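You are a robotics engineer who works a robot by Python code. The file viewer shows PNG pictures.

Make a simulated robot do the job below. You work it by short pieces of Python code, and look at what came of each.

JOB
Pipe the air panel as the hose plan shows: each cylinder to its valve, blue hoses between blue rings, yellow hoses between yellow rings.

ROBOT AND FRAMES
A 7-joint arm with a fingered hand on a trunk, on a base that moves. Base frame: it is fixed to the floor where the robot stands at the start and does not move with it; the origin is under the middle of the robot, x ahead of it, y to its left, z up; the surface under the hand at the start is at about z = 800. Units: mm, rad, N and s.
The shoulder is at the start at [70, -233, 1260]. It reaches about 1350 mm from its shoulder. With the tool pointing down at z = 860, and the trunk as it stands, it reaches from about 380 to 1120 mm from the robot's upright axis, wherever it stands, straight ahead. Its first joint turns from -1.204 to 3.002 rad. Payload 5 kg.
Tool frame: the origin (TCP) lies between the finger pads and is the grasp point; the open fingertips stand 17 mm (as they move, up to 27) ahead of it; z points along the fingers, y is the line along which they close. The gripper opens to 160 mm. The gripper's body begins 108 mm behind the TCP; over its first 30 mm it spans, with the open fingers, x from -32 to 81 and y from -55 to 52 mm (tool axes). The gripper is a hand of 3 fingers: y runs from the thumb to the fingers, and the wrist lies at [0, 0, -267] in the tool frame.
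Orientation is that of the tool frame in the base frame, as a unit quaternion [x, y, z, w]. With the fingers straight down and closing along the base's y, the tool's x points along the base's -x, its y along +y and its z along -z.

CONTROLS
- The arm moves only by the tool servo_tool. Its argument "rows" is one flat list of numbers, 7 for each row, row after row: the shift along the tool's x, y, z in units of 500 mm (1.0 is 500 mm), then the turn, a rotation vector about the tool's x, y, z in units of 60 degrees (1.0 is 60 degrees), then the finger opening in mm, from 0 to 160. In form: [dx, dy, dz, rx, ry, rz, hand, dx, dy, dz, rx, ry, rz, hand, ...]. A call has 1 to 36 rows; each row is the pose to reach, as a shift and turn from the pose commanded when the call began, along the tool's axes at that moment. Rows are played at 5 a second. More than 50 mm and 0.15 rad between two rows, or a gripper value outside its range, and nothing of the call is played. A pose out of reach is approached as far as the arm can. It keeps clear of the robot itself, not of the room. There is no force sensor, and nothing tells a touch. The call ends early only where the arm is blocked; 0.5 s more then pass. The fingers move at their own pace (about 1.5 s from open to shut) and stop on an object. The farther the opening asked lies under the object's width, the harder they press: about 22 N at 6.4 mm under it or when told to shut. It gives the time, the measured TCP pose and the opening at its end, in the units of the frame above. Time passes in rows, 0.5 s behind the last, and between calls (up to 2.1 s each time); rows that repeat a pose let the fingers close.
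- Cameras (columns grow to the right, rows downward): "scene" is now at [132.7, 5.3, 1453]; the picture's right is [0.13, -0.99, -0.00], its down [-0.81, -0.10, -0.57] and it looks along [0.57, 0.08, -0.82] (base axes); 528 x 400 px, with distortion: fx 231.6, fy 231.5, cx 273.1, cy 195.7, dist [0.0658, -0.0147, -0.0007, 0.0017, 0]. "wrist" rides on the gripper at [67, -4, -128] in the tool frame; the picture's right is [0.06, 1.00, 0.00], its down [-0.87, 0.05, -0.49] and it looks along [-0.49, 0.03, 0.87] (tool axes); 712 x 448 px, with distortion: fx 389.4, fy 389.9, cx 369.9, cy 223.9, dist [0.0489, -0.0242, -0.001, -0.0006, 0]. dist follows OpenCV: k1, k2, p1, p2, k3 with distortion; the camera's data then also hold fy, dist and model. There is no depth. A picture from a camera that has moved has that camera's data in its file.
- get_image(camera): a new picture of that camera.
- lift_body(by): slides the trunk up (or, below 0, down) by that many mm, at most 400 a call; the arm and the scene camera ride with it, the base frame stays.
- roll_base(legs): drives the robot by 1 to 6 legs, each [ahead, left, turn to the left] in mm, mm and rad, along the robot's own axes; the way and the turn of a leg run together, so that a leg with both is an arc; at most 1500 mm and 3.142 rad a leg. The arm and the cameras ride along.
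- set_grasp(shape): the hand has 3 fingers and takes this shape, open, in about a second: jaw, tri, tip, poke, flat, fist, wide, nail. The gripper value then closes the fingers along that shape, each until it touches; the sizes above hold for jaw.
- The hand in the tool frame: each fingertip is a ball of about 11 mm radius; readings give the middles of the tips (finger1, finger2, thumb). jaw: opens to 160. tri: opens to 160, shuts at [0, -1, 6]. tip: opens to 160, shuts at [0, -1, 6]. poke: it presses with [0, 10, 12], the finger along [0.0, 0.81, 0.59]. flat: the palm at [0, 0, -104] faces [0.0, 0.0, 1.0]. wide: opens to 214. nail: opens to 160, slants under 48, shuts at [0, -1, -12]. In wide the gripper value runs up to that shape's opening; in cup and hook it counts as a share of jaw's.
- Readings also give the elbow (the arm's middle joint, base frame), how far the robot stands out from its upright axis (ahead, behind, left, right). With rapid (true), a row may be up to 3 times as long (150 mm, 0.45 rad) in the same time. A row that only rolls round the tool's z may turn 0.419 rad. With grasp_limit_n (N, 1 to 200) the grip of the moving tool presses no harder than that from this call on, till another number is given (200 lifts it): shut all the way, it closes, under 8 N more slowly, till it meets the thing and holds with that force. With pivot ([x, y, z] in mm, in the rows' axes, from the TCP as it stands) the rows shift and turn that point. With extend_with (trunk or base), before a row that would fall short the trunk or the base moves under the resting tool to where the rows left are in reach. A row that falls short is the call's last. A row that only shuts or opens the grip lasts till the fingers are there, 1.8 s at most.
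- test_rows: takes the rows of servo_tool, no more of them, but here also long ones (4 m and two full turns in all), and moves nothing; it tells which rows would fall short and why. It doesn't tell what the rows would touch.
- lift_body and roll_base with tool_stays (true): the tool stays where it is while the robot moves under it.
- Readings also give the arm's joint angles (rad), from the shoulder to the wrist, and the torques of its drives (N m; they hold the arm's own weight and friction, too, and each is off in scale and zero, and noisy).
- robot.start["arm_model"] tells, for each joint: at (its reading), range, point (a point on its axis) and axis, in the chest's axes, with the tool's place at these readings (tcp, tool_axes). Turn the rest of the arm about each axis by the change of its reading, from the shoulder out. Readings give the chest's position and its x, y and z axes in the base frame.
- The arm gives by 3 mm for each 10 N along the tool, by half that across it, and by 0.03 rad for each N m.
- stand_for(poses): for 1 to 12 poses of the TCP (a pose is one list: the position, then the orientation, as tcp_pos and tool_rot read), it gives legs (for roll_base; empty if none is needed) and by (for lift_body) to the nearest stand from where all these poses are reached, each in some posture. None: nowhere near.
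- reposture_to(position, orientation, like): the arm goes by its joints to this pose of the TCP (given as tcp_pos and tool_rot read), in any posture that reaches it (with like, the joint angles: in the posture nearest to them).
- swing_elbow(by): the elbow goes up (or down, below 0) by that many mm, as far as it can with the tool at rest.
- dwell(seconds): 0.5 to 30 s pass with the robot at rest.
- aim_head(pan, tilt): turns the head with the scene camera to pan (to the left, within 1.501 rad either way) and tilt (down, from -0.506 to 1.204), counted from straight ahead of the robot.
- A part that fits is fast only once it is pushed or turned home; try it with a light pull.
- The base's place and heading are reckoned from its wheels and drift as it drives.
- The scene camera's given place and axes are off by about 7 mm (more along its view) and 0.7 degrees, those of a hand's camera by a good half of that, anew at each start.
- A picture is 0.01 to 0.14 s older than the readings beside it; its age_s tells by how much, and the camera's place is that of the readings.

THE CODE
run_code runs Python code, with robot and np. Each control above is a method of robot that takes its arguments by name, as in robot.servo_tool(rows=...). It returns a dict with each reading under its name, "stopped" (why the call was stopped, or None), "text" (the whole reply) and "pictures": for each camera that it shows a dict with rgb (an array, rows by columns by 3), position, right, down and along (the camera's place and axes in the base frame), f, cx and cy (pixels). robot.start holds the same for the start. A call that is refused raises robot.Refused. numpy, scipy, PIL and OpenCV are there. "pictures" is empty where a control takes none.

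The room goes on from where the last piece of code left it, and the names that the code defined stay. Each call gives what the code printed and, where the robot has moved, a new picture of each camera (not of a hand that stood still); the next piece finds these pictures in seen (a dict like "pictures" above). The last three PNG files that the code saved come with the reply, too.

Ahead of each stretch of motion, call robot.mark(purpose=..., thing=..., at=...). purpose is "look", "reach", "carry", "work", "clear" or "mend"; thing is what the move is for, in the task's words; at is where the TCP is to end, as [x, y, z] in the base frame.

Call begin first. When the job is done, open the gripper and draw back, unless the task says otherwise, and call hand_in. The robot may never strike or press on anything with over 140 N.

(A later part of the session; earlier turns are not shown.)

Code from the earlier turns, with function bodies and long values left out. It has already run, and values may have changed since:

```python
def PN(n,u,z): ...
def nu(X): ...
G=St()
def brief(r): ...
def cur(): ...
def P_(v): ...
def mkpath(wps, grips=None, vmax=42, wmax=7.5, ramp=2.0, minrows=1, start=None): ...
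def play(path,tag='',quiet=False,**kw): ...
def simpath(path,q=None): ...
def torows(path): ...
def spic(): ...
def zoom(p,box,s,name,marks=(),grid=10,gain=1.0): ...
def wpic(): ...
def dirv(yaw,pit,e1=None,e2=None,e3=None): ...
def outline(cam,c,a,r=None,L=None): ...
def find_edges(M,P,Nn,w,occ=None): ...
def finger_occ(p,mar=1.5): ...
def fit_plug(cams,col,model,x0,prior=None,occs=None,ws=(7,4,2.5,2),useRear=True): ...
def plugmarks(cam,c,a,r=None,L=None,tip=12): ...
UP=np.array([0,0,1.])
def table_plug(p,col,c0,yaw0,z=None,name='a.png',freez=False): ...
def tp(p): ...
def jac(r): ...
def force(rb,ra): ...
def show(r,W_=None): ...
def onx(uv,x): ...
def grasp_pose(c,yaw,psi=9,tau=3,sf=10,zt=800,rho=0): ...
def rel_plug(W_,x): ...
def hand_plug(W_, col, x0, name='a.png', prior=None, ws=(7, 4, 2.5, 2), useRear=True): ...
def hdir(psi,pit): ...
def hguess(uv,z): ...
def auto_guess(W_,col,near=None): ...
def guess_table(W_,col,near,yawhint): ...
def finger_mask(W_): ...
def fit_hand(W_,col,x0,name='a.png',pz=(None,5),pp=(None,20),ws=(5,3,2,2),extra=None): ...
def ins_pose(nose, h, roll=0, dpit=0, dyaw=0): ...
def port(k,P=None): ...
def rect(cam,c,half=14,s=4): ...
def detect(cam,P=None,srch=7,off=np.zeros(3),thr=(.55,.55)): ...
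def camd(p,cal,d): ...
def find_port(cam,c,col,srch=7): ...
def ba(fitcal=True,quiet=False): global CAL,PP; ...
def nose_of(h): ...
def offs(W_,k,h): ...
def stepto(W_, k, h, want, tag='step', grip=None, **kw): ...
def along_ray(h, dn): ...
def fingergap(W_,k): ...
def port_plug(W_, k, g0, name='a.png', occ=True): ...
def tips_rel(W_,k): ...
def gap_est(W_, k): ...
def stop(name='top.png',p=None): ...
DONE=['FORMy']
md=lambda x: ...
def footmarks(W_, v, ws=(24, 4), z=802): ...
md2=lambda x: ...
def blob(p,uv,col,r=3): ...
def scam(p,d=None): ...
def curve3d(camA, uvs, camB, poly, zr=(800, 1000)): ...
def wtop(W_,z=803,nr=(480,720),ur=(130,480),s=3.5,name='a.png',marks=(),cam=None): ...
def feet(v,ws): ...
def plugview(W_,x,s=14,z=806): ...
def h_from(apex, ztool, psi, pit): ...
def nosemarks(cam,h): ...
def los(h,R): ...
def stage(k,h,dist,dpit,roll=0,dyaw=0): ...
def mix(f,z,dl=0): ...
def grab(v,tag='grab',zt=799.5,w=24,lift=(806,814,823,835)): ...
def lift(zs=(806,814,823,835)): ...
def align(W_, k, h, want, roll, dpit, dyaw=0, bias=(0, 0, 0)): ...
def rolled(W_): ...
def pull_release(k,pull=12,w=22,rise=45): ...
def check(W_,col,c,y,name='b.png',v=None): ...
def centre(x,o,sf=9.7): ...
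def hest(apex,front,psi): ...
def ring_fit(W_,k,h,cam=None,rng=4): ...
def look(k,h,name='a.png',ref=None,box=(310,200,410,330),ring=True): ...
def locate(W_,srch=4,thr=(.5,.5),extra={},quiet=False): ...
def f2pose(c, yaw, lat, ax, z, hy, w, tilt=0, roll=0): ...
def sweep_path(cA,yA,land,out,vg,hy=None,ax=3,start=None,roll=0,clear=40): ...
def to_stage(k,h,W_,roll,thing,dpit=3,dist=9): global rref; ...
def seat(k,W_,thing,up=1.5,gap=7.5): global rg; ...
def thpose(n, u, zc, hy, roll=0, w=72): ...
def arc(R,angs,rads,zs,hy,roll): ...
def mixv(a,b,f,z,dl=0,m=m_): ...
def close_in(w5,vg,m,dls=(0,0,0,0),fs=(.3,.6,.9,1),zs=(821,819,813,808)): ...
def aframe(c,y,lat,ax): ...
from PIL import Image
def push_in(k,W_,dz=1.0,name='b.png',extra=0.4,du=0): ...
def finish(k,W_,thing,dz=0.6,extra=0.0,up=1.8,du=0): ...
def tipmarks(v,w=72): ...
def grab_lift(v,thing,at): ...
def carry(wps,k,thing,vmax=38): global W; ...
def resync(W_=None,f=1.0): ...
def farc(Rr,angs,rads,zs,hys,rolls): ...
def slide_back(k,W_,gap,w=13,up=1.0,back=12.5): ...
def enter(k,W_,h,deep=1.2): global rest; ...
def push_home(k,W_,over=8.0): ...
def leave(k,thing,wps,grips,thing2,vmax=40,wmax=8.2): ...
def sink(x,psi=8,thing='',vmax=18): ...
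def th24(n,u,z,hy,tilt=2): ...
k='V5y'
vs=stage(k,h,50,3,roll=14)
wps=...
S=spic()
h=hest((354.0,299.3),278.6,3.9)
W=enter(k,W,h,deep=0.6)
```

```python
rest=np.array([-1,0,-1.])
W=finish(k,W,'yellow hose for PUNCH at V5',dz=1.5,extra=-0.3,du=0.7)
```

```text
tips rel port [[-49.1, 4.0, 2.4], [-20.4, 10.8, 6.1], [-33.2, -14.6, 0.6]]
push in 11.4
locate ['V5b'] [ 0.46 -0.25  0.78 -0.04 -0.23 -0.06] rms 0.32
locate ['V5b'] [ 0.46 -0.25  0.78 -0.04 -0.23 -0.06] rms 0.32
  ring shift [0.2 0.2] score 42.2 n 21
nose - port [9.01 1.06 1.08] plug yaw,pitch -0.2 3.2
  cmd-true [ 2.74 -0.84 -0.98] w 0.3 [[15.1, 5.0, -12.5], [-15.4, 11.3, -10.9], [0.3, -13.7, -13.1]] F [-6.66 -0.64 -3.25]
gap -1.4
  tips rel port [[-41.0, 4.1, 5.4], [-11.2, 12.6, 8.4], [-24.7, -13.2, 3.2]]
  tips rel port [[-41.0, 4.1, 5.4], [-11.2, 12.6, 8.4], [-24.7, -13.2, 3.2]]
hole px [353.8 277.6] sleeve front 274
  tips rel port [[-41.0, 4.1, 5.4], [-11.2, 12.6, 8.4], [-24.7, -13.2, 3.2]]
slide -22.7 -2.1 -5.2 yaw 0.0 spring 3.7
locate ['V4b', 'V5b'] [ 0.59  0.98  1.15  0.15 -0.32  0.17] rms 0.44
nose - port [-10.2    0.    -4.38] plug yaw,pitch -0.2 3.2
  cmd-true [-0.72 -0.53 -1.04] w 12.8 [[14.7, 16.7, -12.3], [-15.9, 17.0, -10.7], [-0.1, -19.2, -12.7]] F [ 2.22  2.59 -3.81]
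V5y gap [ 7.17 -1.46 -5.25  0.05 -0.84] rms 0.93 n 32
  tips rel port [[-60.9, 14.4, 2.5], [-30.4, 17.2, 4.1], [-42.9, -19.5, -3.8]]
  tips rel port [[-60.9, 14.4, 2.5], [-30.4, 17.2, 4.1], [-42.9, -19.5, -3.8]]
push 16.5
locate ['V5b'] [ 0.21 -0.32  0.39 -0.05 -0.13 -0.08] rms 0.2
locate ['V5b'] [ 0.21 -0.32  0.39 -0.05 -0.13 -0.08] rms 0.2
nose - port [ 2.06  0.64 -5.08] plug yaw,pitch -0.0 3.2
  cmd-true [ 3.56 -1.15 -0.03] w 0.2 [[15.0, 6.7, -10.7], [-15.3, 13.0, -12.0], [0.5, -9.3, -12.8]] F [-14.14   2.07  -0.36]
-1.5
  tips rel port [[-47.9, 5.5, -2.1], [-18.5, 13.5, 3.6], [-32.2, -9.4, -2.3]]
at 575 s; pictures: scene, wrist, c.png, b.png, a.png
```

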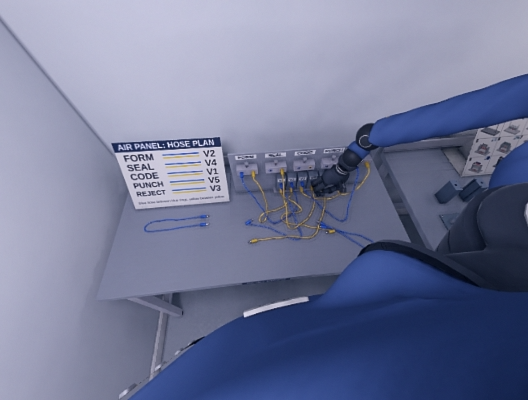

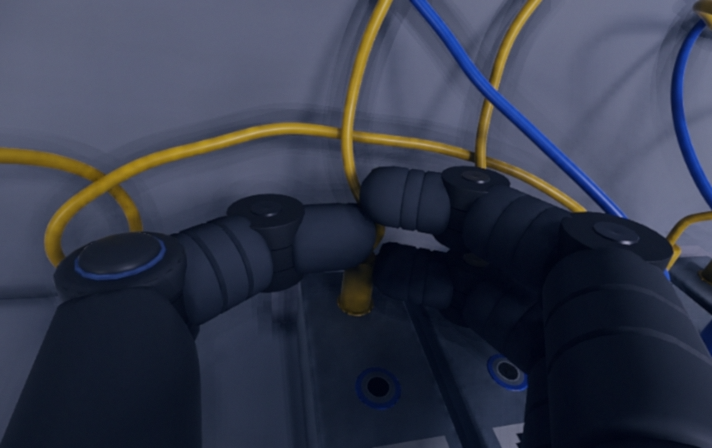

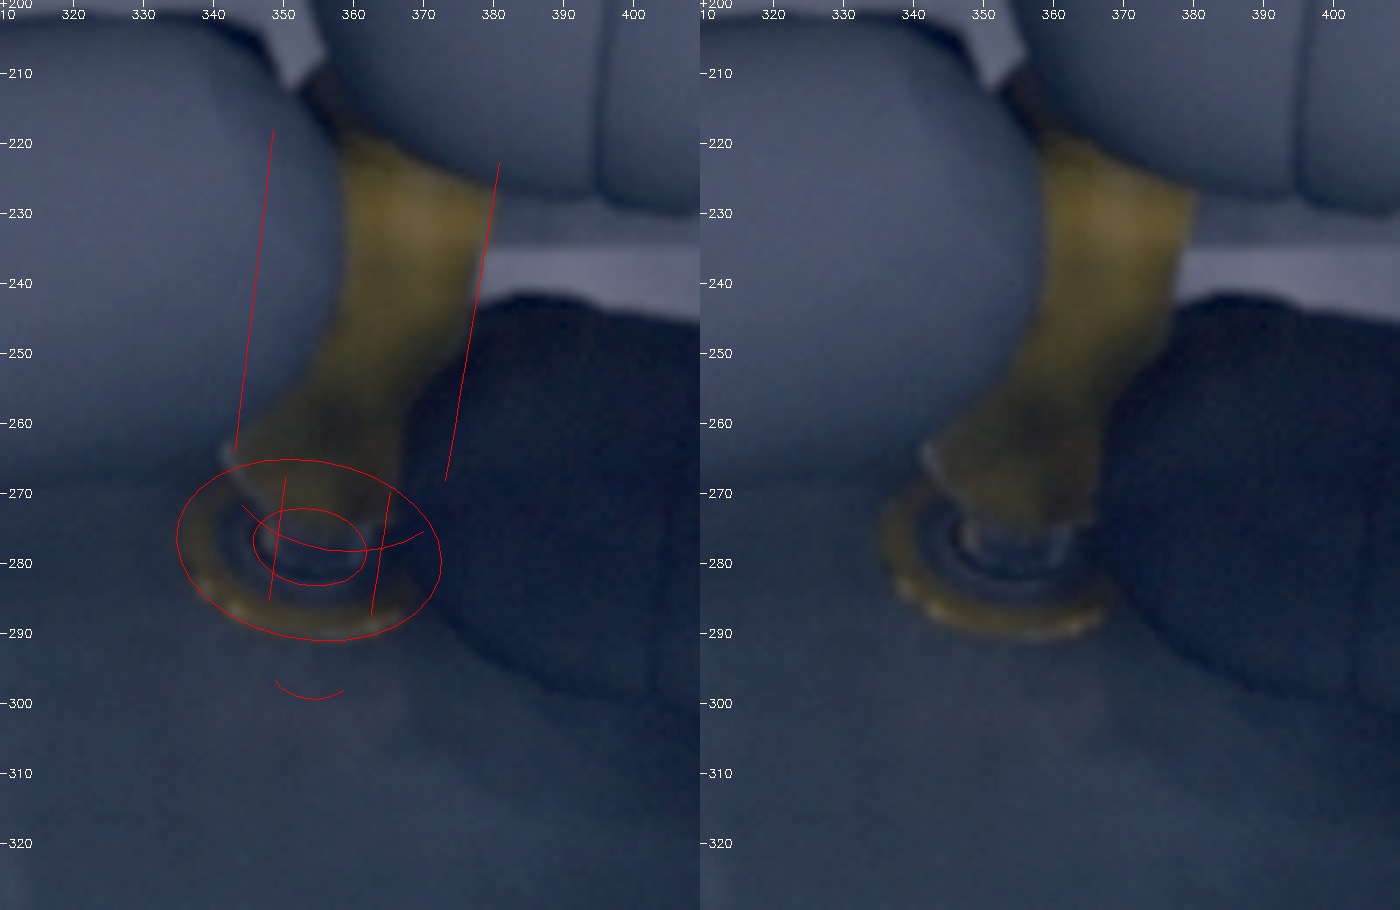

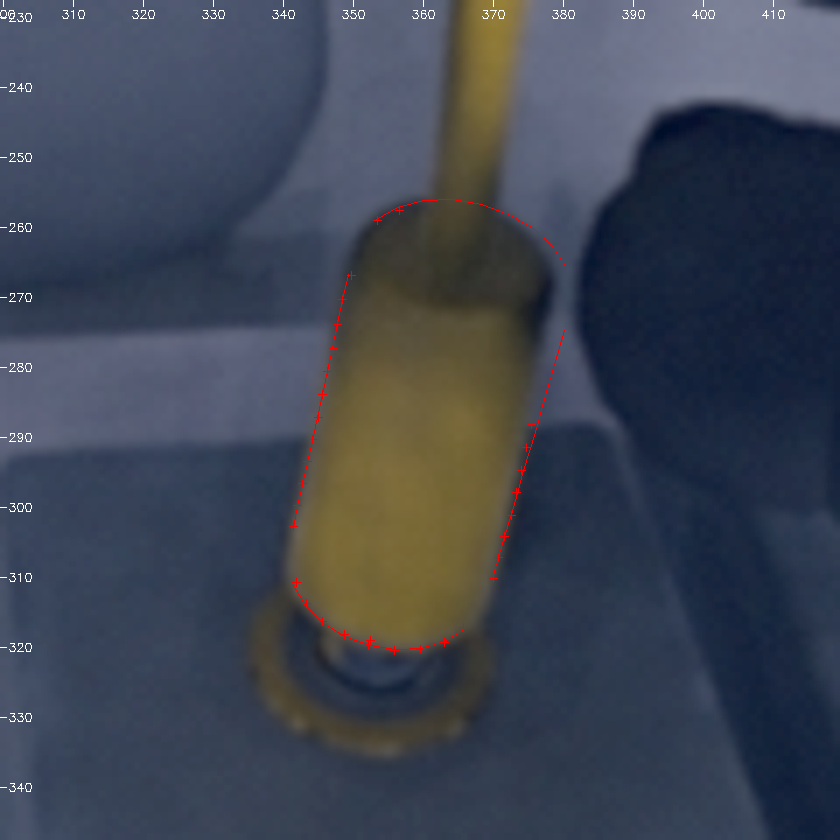

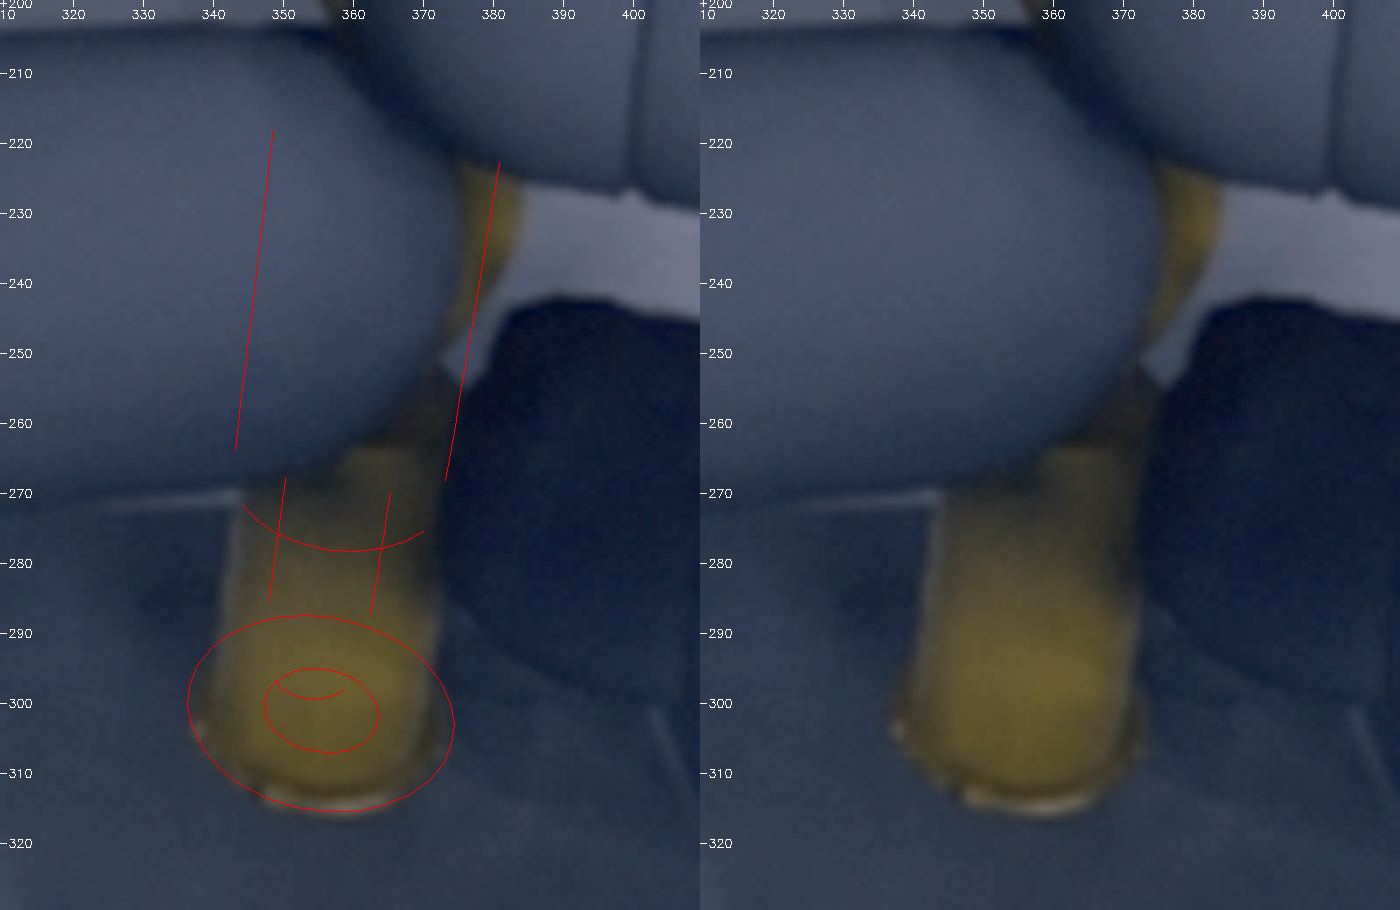

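```python
DONE.append(k)
p1=pull_release(k)
for yy in (-68,-74,-80):
    vl=[560,690,880,yy,0,0]
    wps=[[590,130,970,0,5,8],[510,330,1000,-25,2,2],[525,580,950,-58,0,0],vl]
    p2=mkpath(wps+[[548,672,805,yy,2,0]],[36,50,66,72,72],start=p1[-1][:6],vmax=42,wmax=8.2);print(len(p2));q=simpath(np.vstack([p1,p2]))
    print(robot.test_rows(rows=torows(np.vstack([p1,p2])))['text'][:300])
print(robot.start['arm_model'])
```

```text
22
  ok [ 1.17  0.21 -1.83  1.49 -1.23 -0.37  2.8 ] elbow [ 610.09  291.25 1318.43]
every row is in reach
fingertips at the last pose, as now bent (base frame): [[741.0, 471.0, 813.0], [749.0, 441.0, 816.0], [726.0, 455.0, 816.0]]
22
  ok [ 1.16  0.21 -1.81  1.49 -1.25 -0.38  2.9 ] elbow [ 607.83  288.81 1312.42]
every row is in reach
fingertips at the last pose, as now bent (base frame): [[743.0, 470.0, 813.0], [747.0, 440.0, 816.0], [726.0, 456.0, 816.0]]
22
  fail at [550.12 665.59 912.34 -74.76   0.     0.    70.7 ] [ 1.28  0.29 -1.78  1.67 -1.29 -0.28  2.97] 6.7 0.04
every row is in reach
fingertips at the last pose, as now bent (base frame): [[744.0, 469.0, 813.0], [745.0, 439.0, 816.0], [726.0, 457.0, 816.0]]
{'at': [2.1951, 0.49864, -1.82125, 1.89089, -1.46102, 0.53023, 1.35246], 'range': [[-1.15192, 2.96706], [-0.40143, 2.56563], [-2.56563, 2.56563], [0.03491, 2.51327], [-1.46608, 1.46608], [-2.00713, 2.00713], [-3.00197, 3.00197]], 'point': [[64.5, -141.4, 1.3], [64.5, -229.3, 1.5], [184.1, -309.6, 88.8], [483.0, -464.9, 295.1], [629.4, -65.6, 273.3], [676.5, -76.4, 192.4], [677.0, -76.7, 137.4]], 'axis': [[0.0, -1.0, 0.0031], [0.5881, -0.0025, -0.8088], [0.7102, -0.4767, 0.518], [-0.4739, 0.2203, 0.8526], [0.8379, -0.1848, 0.5135], [0.2171, 0.9761, -0.0031], [0.0082, -0.005, -1.0]], 'slides': [False, False, False, False, False, False, False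], 'tcp': [678.7, -77.7, -74.3], 'tool_axes': [[-1.0, 0.0004, -0.0082], [0.0005, 1.0, -0.005], [0.0082, -0.005, -1.0]]}
at 578 s; pictures: scene, wrist
```

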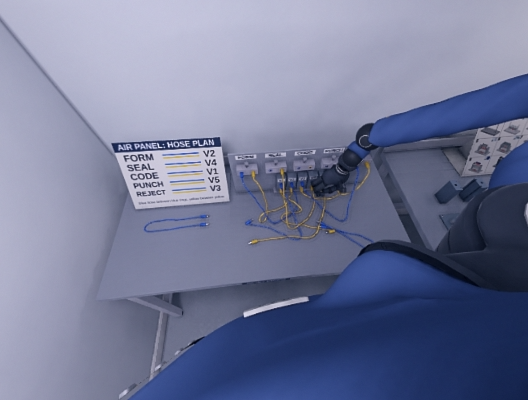

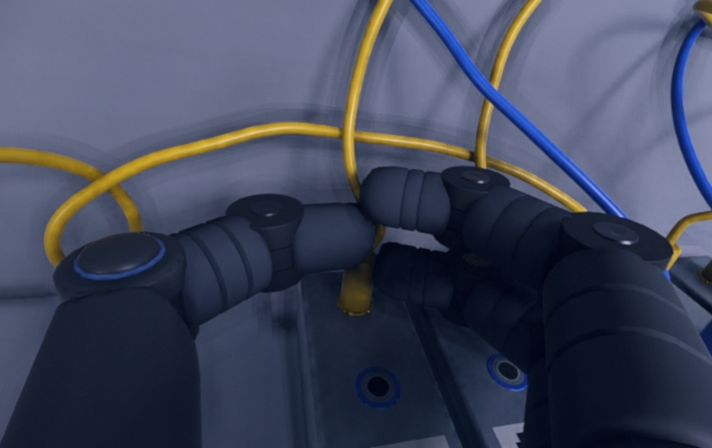

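```python
vl=[548,674,865,-72,0,0]
wps=[[590,130,970,0,5,8],[510,330,1000,-25,2,2],[522,570,945,-60,0,0],vl]
r0=leave('V5y','yellow hose for PUNCH at V5',wps,[36,50,66,72],'blue hose for SEAL, first plug',vmax=42)
W=wpic();xa=table_plug(W,'b',(574,669),-88,name=None);xb=table_plug(W,'b',(617,668),-87,name=None)
wtop(W,806,(460,700),(560,780),5,'b.png');
```

```text
20
  ok [ 1.24  0.24 -1.81  1.6  -1.26 -0.33  2.94] elbow [ 627.68  276.73 1356.71]
gap after -1.4
t 584.6 nuz [545.5  673.35 865.2 ] ytr [-71.61   0.08   0.08] w 71.5 tips [[15.0, 46.5, 6.2], [-15.7, 47.1, 6.8], [0.2, -47.9, 5.5]] stopped None
   q [1.309, 0.225, -1.909, 1.641, -1.194, -0.288, 2.99] tau [46.76, 1.12, 16.89, -2.21, 0.54, 0.54, -0.27] elbow [ 635.35  291.56 1390.  ] trunk [-932.0, 7.0]
   err nuz [-2.5  -0.65  0.2 ] ang [0.39 0.08 0.08]
plug [576.56 664.59 -88.36 805.53  -0.1 ] rms 0.57 n 37
plug [616.64 670.96 -86.42 805.94  -0.01] rms 0.41 n 11
at 585 s; pictures: scene, wrist, a.png, b.png
```

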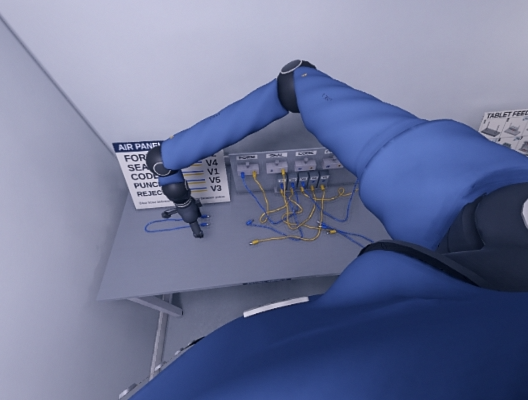

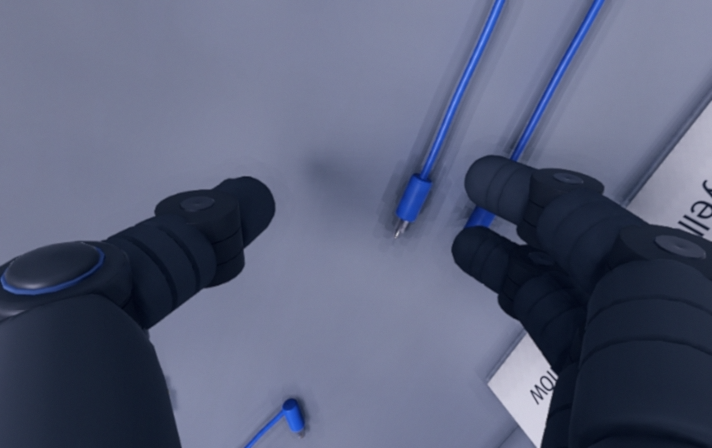

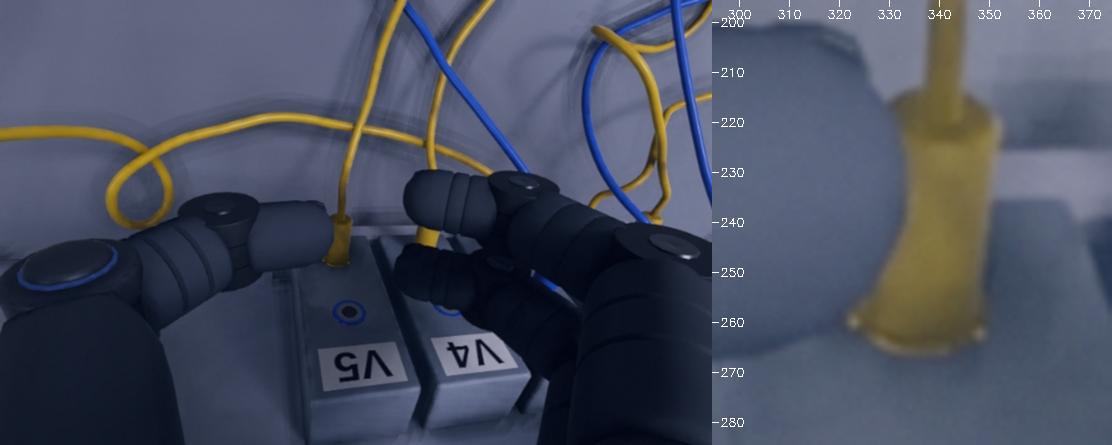

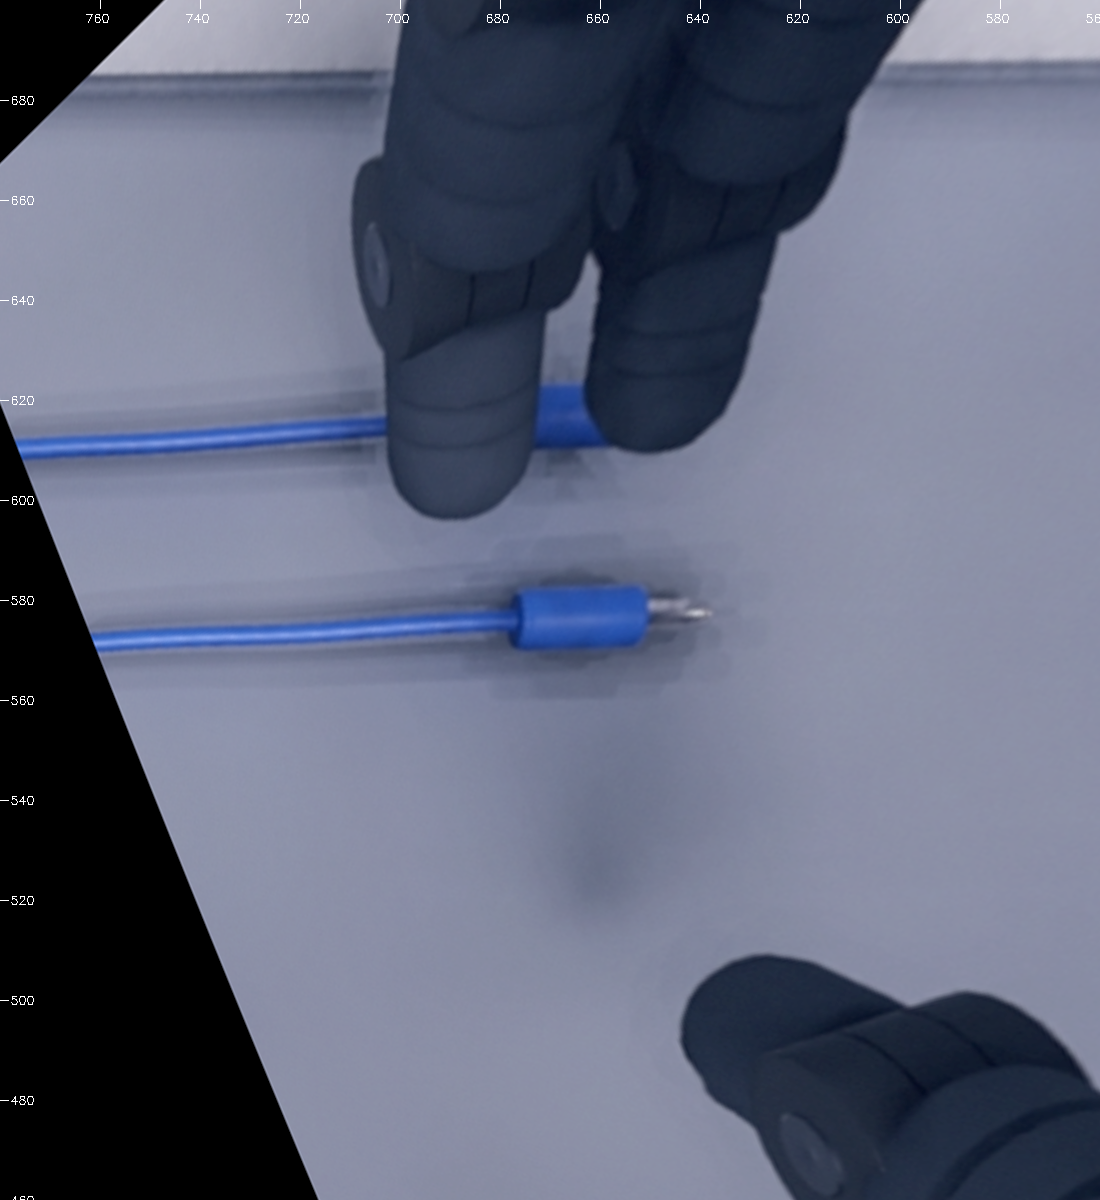

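```python
resync(f=.6)
c=xa[:2];y=xa[2]
wl=[f2pose(c,y,l,a,z,-70,72,0,-4) for l,a,z in((21,-7,836),(20.5,-7,820.5),(10,-7,820),(-19,-8,820))]
p=np.vstack([mkpath(wl[:2],[72]*2,vmax=16,ramp=1.2),mkpath(wl[2:],[72]*2,vmax=11,ramp=1,start=wl[1])]);simpath(p);t=robot.test_rows(rows=torows(p))['text'];print(t[:60])
robot.mark(purpose='reach',thing='blue hose for SEAL, first plug: slide it clear',at=list(P_(wl[-1])))
play(p,'slide plug clear')
W=wpic();wtop(W,806,(460,700),(560,780),5,'b.png');
```

```text
resync [-1.5 -0.4  0.1]
  ok [ 1.15  0.23 -1.78  1.57 -1.28 -0.34  2.88] elbow [ 612.11  280.64 1310.88]
every row is in reach
fingertips at the last pose, as now be
t 586.8 nuz [506.15 671.4  821.1 ] ytr [-69.75   0.05  -3.65] w 71.5 tips [[15.0, 46.5, 6.2], [-15.7, 47.1, 6.8], [0.2, -47.9, 5.5]] stopped None
   q [1.248, 0.199, -1.927, 1.597, -1.175, -0.267, 2.944] tau [43.37, -0.71, 13.95, -0.8, 0.31, 0.94, -0.44] elbow [ 627.31  304.65 1352.5 ] trunk [-932.0, 7.0]
   err nuz [-2.86  0.98 -2.13] ang [0.25 0.05 0.35]
at 587 s; pictures: scene, wrist, b.png
```

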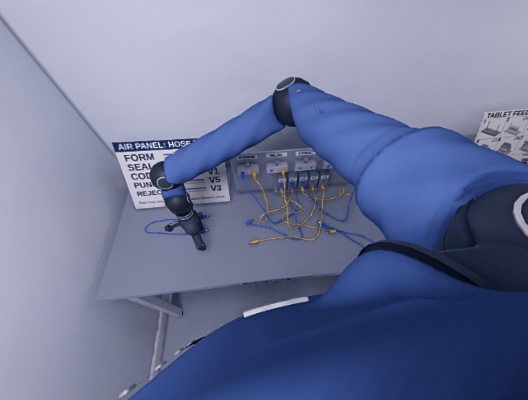

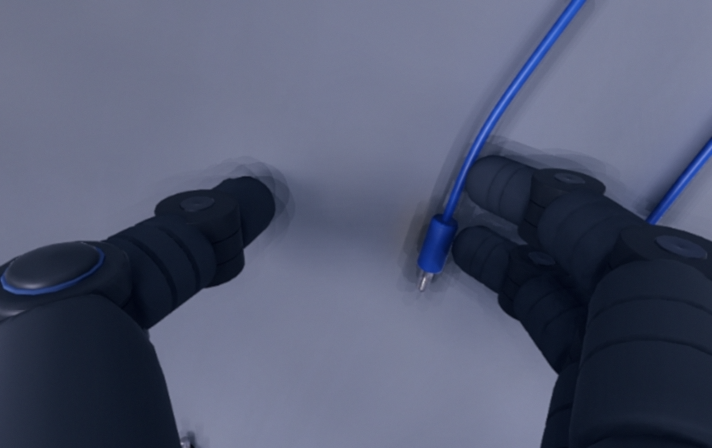

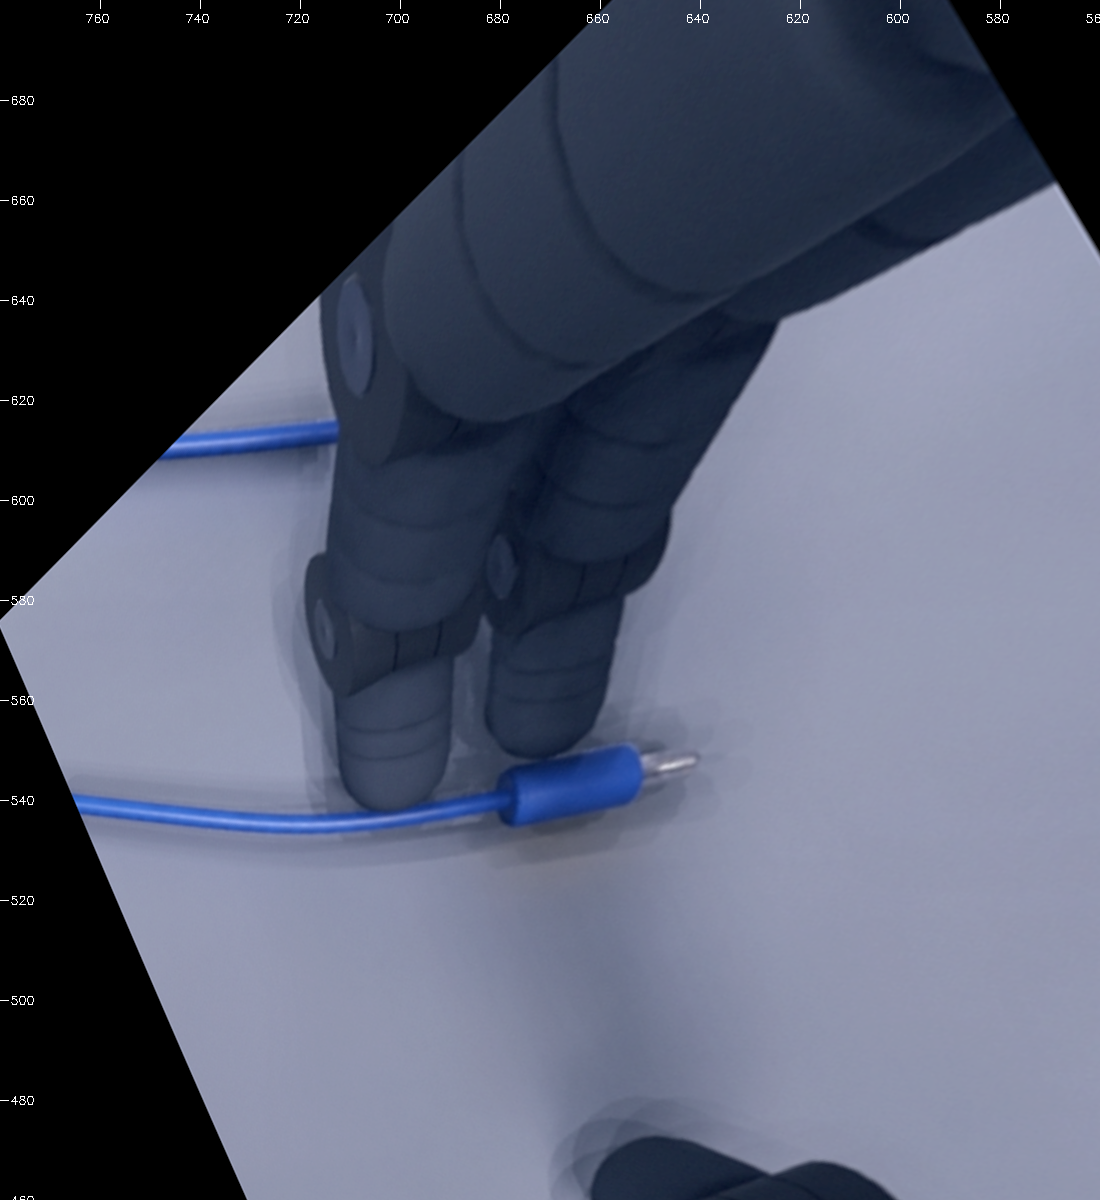

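```python
x=table_plug(W,'b',(543,666),-78,name=None)
vg=grasp_pose(x[:2],x[2],7,2,8.8);off=cur()[:3]-tp(W)[:3];vg[:2]+=off[:2]*.4;print(vg,off)
m=nu(np.cross(UP,dirv(x[2],0)))
p=close_in(cur(),vg,m,fs=(.45,.85,1,1),zs=(825,823,817,810));simpath(p)
robot.mark(purpose='reach',thing='blue hose for SEAL, first plug',at=list(P_(vg)))
play(p,'close in')
W=wpic();x2,o=check(W,'b',x[:2],x[2],name=None);print(centre(x2,o,10.2)-cur())
```

```text
plug [543.93 665.02 -78.44 802.56  -0.22] rms 1.95 n 36
[541.76 673.36 800.88 -71.45   1.99  -0.24] [ 1.05 -2.43  2.  ]
  ok [ 1.17  0.21 -1.82  1.51 -1.24 -0.38  2.88] elbow [ 611.38  292.26 1313.15]
t 589.0 nuz [539.27 673.62 802.4 ] ytr [-71.29   1.95  -0.15] w 24.2 tips [[14.0, 23.0, -11.4], [-15.2, 21.6, -12.0], [-0.3, -23.7, -13.4]] stopped None
   q [1.244, 0.183, -1.951, 1.538, -1.155, -0.314, 2.934] tau [46.44, 1.44, 15.79, -1.77, 0.16, 0.34, -0.47] elbow [ 620.27  310.56 1349.2 ] trunk [-932.0, 7.0]
   err nuz [-2.49  0.25 -2.6 ] ang [ 0.16 -0.04  0.09]
plug [542.64 662.29 -87.94 803.68  -0.86] rms 1.36 n 37
s,lat,z of f1,f2,thumb [[42.5, 15.9, 13.3], [14.1, 22.9, 14.9], [15.5, -24.8, 16.0]] hand [540.2 672.3 802.5 -71.3   1.9  -0.2]
[ 0.52 -3.89  0.    0.    0.    0.  ]
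at 589 s; pictures: scene, wrist
```

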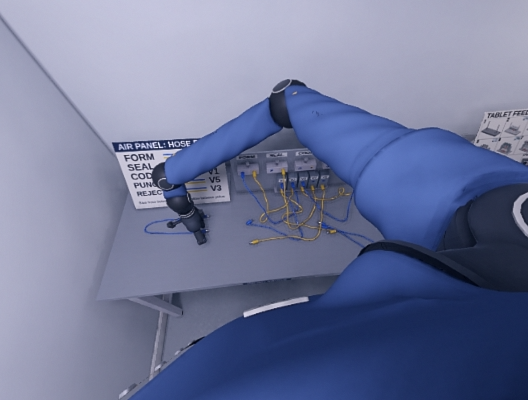

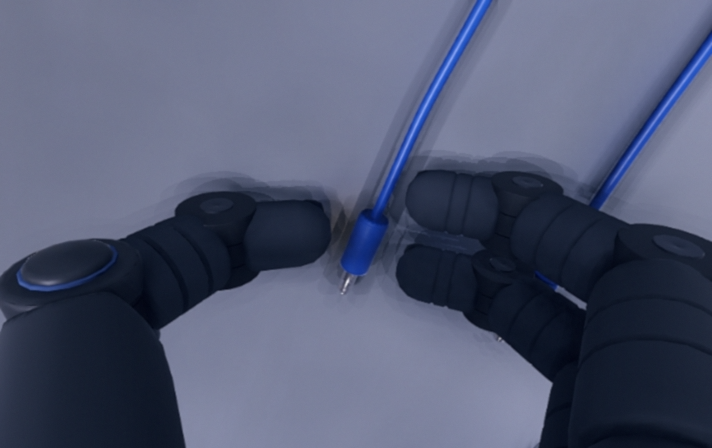

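```python
v=cur();v[3]=-78.5;v[1]-=0.8;v[0]+=0.5
vv=v.copy();vv[2]=802
t=robot.test_rows(rows=torows(np.array([np.r_[vv,24]])))['text'];print(t[:200])
def grab_lift(v,thing,at):
    dz=np.clip(nu(G.p)[2]-cur()[2]-.2,-3,3);print('dz',round(dz,1))
    grab(v,zt=799.5-dz);W_=wpic();za=zoom(W_,(310,180,420,320),6,None,gain=1.5)
    robot.mark(purpose='carry',thing=thing,at=list(at))
    r=lift(zs=np.array((806,814,823,835))-min(dz,0));W_=wpic();zb=zoom(W_,(310,180,420,320),6,None,gain=1.5);Image.fromarray(np.hstack([za,zb])).save('a.png');print(r['gripper_width'],r['fingertips']);return W_
if t.startswith('every'):
    W=grab_lift(v,'blue hose for SEAL to V4',PN(*port('V4b')));brief(G.r)
```

```text
every row is in reach
fingertips at the last pose, as now bent (base frame): [[756.0, 469.0, 811.0], [751.0, 440.0, 812.0], [707.0, 461.0, 813.0]]
dz -2.8
closed 1.8 [[15.3, 7.1, -11.4], [-15.2, 10.3, -12.4], [-0.4, -16.8, -13.9]] [540.42 672.75 799.6 ]
0.4 [[15.3, 7.1, -11.4], [-14.9, 11.4, -11.2], [0.0, -15.6, -12.9]]
t 592.8 nuz [540.3  672.17 836.  ] ytr [-78.19   2.13  -0.35] w 0.4 tips [[15.3, 7.1, -11.4], [-14.9, 11.4, -11.2], [0.0, -15.6, -12.9]] stopped None
   q [1.143, 0.232, -1.723, 1.564, -1.353, -0.415, 3.021] tau [46.03, 0.18, 16.64, 1.72, 0.03, 0.62, -0.57] elbow [ 608.87  280.96 1306.9 ] trunk [-932.0, 7.0]
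at 593 s; pictures: scene, wrist, a.png
```

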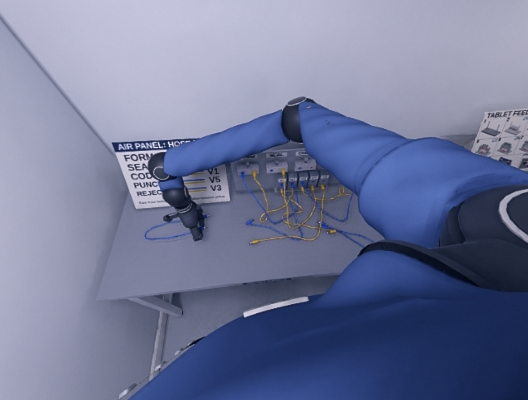

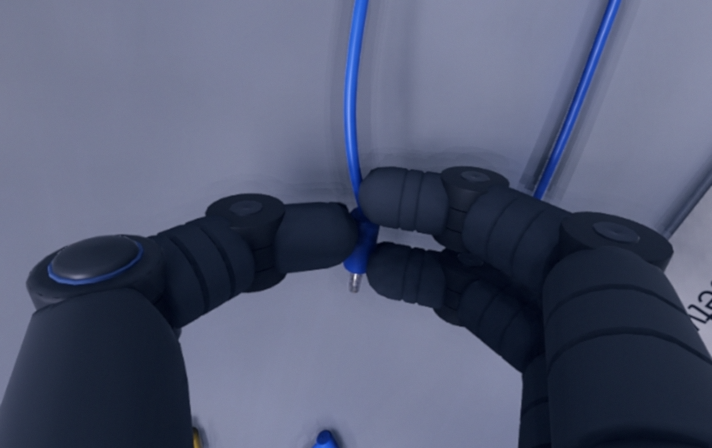

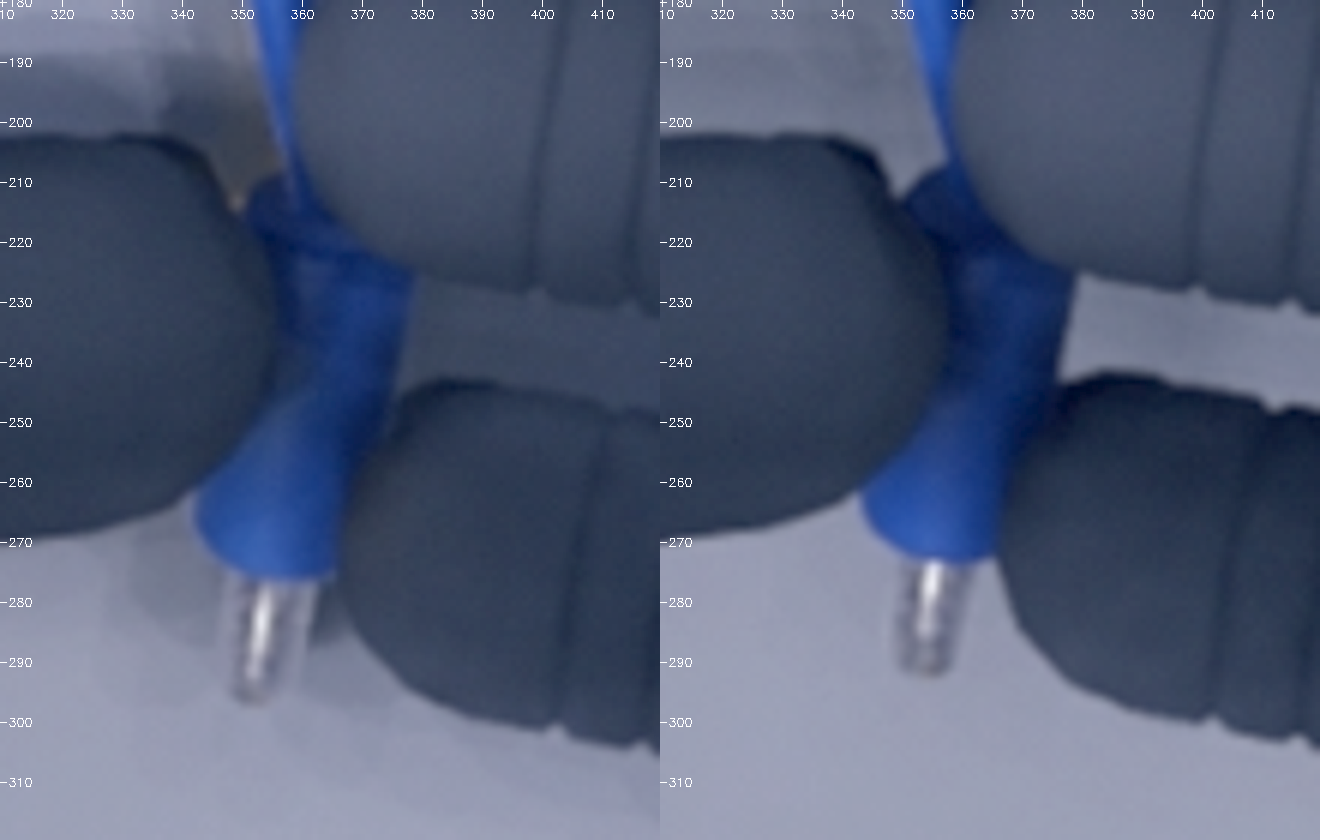

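```python
h=hest((353.3,293),273.3,2.5);k='V4b';vs=stage(k,h,50,3,roll=14);print(h,vs)
wa=[[545,680,1000,-62,2,0],[545,675,1190,-35,2,0],[525,655,1310,-15,2,0],[450,590,1318,0,2,0]]
wb=[[445,565,1288,3,2,0],[470,450,1250,4,3,2],[530,340,1180,4,6,6],[597,220,1060,4,8,11],[vs[0]+3,vs[1]+2,vs[2]+55,*vs[3:]],list(vs+[0,0,6,0,0,0])]
pa=mkpath(wa,[0]*4,vmax=32,ramp=3);pb=mkpath(wb,[0]*6,vmax=34,start=pa[-1][:6]);print(len(pa),len(pb));q=simpath(pa);simpath(pb,q)
t=robot.test_rows(rows=torows(pa))['text'];print(t[:100])
if t.startswith('every'):
    robot.mark(purpose='carry',thing='blue hose for SEAL: lift it off the table',at=list(P_(wa[-1])))
    play(pa,'lift clear')
    S=spic();zoom(S,(130,130,400,300),5,'a.png',gain=1.3)
```

```text
[-5.32 -2.8  -5.65  2.5   3.28] [643.86 154.69 914.99   4.13   6.98  13.69]
22 22
  ok [ 2.13  0.34 -1.85  2.27 -1.18  0.32  2.26] elbow [ 592.34  213.26 1820.5 ]
  fail at [ 482.13  420.7  1235.31    4.      3.6     2.85    0.  ] [ 1.89  0.73 -1.8   2.48 -1.35  0.07  2.  ] 4.1 0.01
every row is in reach
fingertips at the last pose, as now bent (base frame): [[604.0, 423.0, 1327.0]
t 598.3 nuz [ 446.23  590.49 1316.  ] ytr [ 0.08  1.92 -0.37] w 0.3 tips [[15.3, 7.1, -11.4], [-14.9, 11.4, -11.2], [0.0, -15.6, -12.9]] stopped None
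   q [2.107, 0.323, -1.819, 2.278, -1.216, 0.314, 2.279] tau [40.11, 3.03, 16.11, -11.42, 0.46, 0.3, -0.49] elbow [ 598.25  221.46 1811.1 ] trunk [-932.0, 7.0]
   err nuz [-3.77  0.49 -2.  ] ang [ 0.08 -0.08 -0.37]
at 599 s; pictures: scene, wrist, a.png
```

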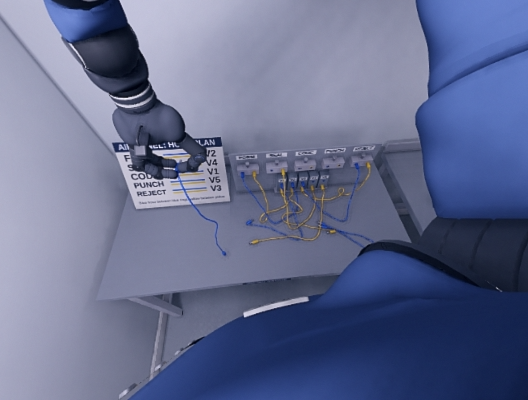

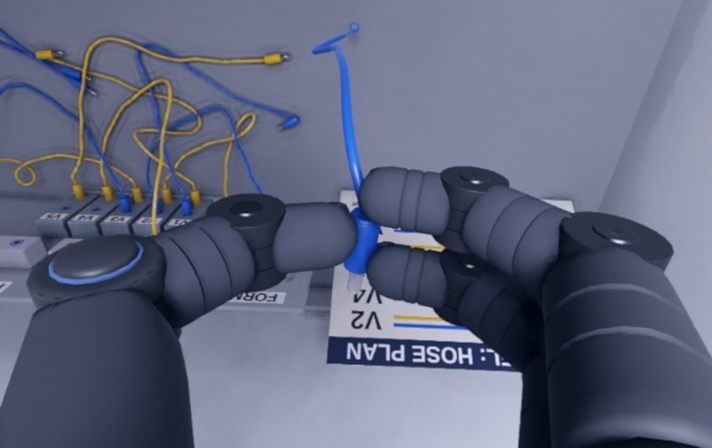

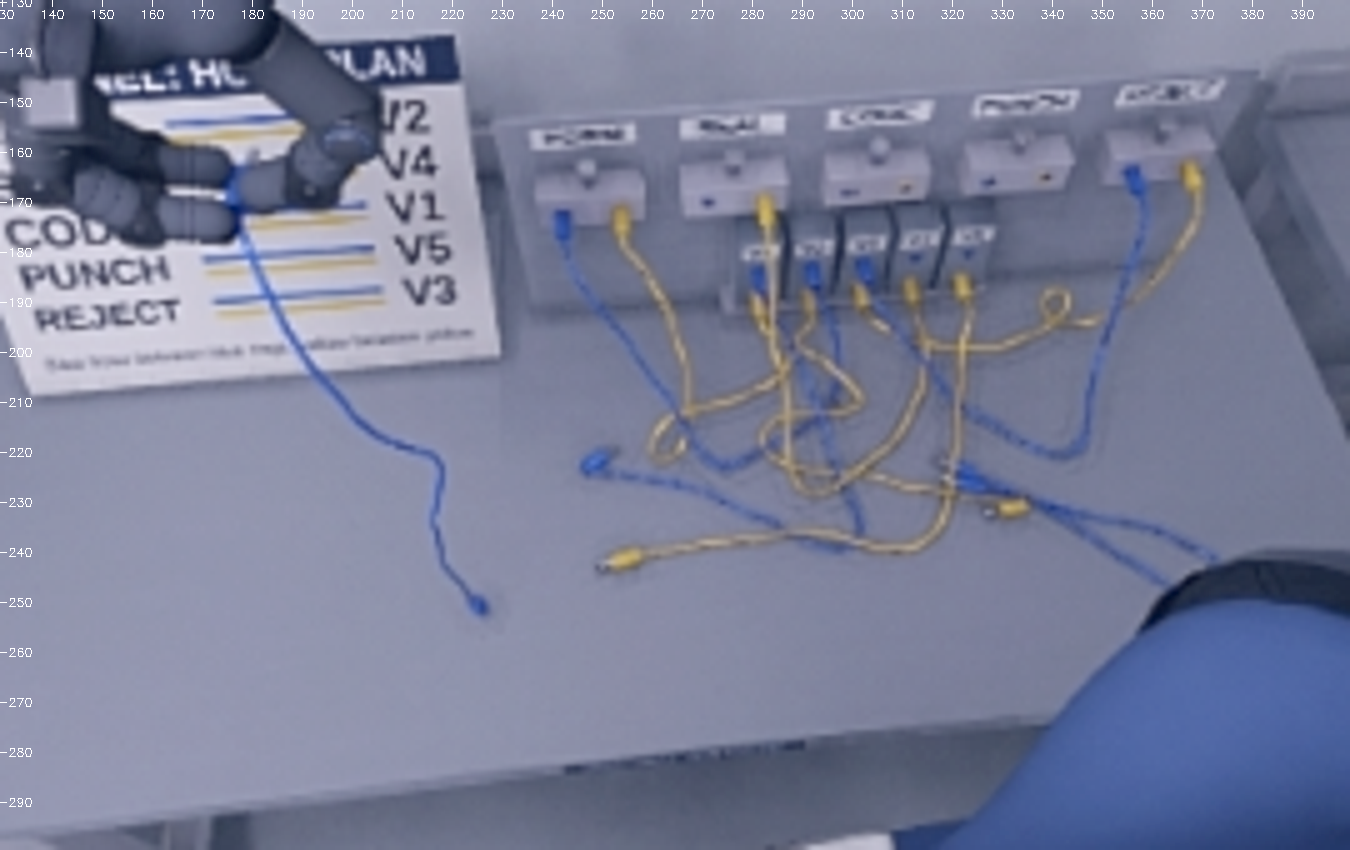

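```python
WO=wpic();zoom(WO,(0,10,310,240),4.5,'b.png',gain=1.3)
wb=[[446,570,1288,3,2,0],[485,455,1250,4,2,2],[545,345,1180,4,4,6],[603,220,1060,4,7,11],[vs[0]+3,vs[1]+2,vs[2]+55,*vs[3:]],list(vs+[0,0,6,0,0,0])]
carry(wb,k,'blue hose for SEAL to V4',vmax=34)
S=spic();wtop(S,804,(300,780),(-230,700),1.5,'top.png',cam=scam(S));
```

```text
Traceback (most recent call last):
  File "code236", line 1, in <module>
    WO=wpic();zoom(WO,(0,10,310,240),4.5,'b.png',gain=1.3)
              ~~~~^^^^^^^^^^^^^^^^^^^^^^^^^^^^^^^^^^^^^^^^
  File "code13", line 3, in zoom
    im=np.array(Image.fromarray(p['rgb']).crop((x0,y0,x1,y1)).resize(((x1-x0)*s,(y1-y0)*s),Image.BICUBIC))
                ~~~~~~~~~~~~~~~~~~~~~~~~~~~~~~~~~~~~~~~~~~~~~~~~~~~~^^^^^^^^^^^^^^^^^^^^^^^^^^^^^^^^^^^^^
TypeError: 'float' object cannot be interpreted as an integer
at 602 s; pictures: none, as the robot has not moved
```

```python
zoom(WO,(0,10,310,240),4,'b.png',gain=1.3)
wb=[[446,570,1288,3,2,0],[485,455,1250,4,2,2],[545,345,1180,4,4,6],[603,220,1060,4,7,11],[vs[0]+3,vs[1]+2,vs[2]+55,*vs[3:]],list(vs+[0,0,6,0,0,0])]
carry(wb,k,'blue hose for SEAL to V4',vmax=34)
S=spic();wtop(S,804,(300,780),(-230,700),1.5,'top.png',cam=scam(S));
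```

```text
ok [ 1.29  1.34 -1.91  2.   -0.76 -0.23  0.8 ] elbow [ 427.53 -254.34 1484.74]
22 every row is in reach
fingertips at the last pose, as now bent (base frame): [[645.0, -57.0, 933.0], [675.0, -61.0, 936.0], [654.0, -82.0, 930.0]]
t 607.0 nuz [644.25 156.26 921.2 ] ytr [ 4.37  6.98 13.44] w 0.3 tips [[15.3, 7.1, -11.4], [-14.9, 11.4, -11.2], [0.0, -15.6, -12.9]] stopped None
   q [1.522, 1.306, -2.178, 2.025, -0.707, -0.23, 0.838] tau [23.71, 4.86, 14.05, -1.49, 1.14, 0.66, -0.3] elbow [ 445.32 -241.27 1512.6 ] trunk [-932.0, 7.0]
   err nuz [0.39 1.57 0.21] ang [ 0.24 -0.01 -0.25]
nose - port [-33.48  -9.58  40.26] plug yaw,pitch 0.3 3.1
  cmd-true [-0.45 -0.9  -0.13] w 0.3 [[15.3, 7.1, -11.4], [-14.9, 11.4, -11.2], [0.0, -15.6, -12.9]] F
at 607 s; pictures: scene, wrist, b.png, a.png, top.png
```

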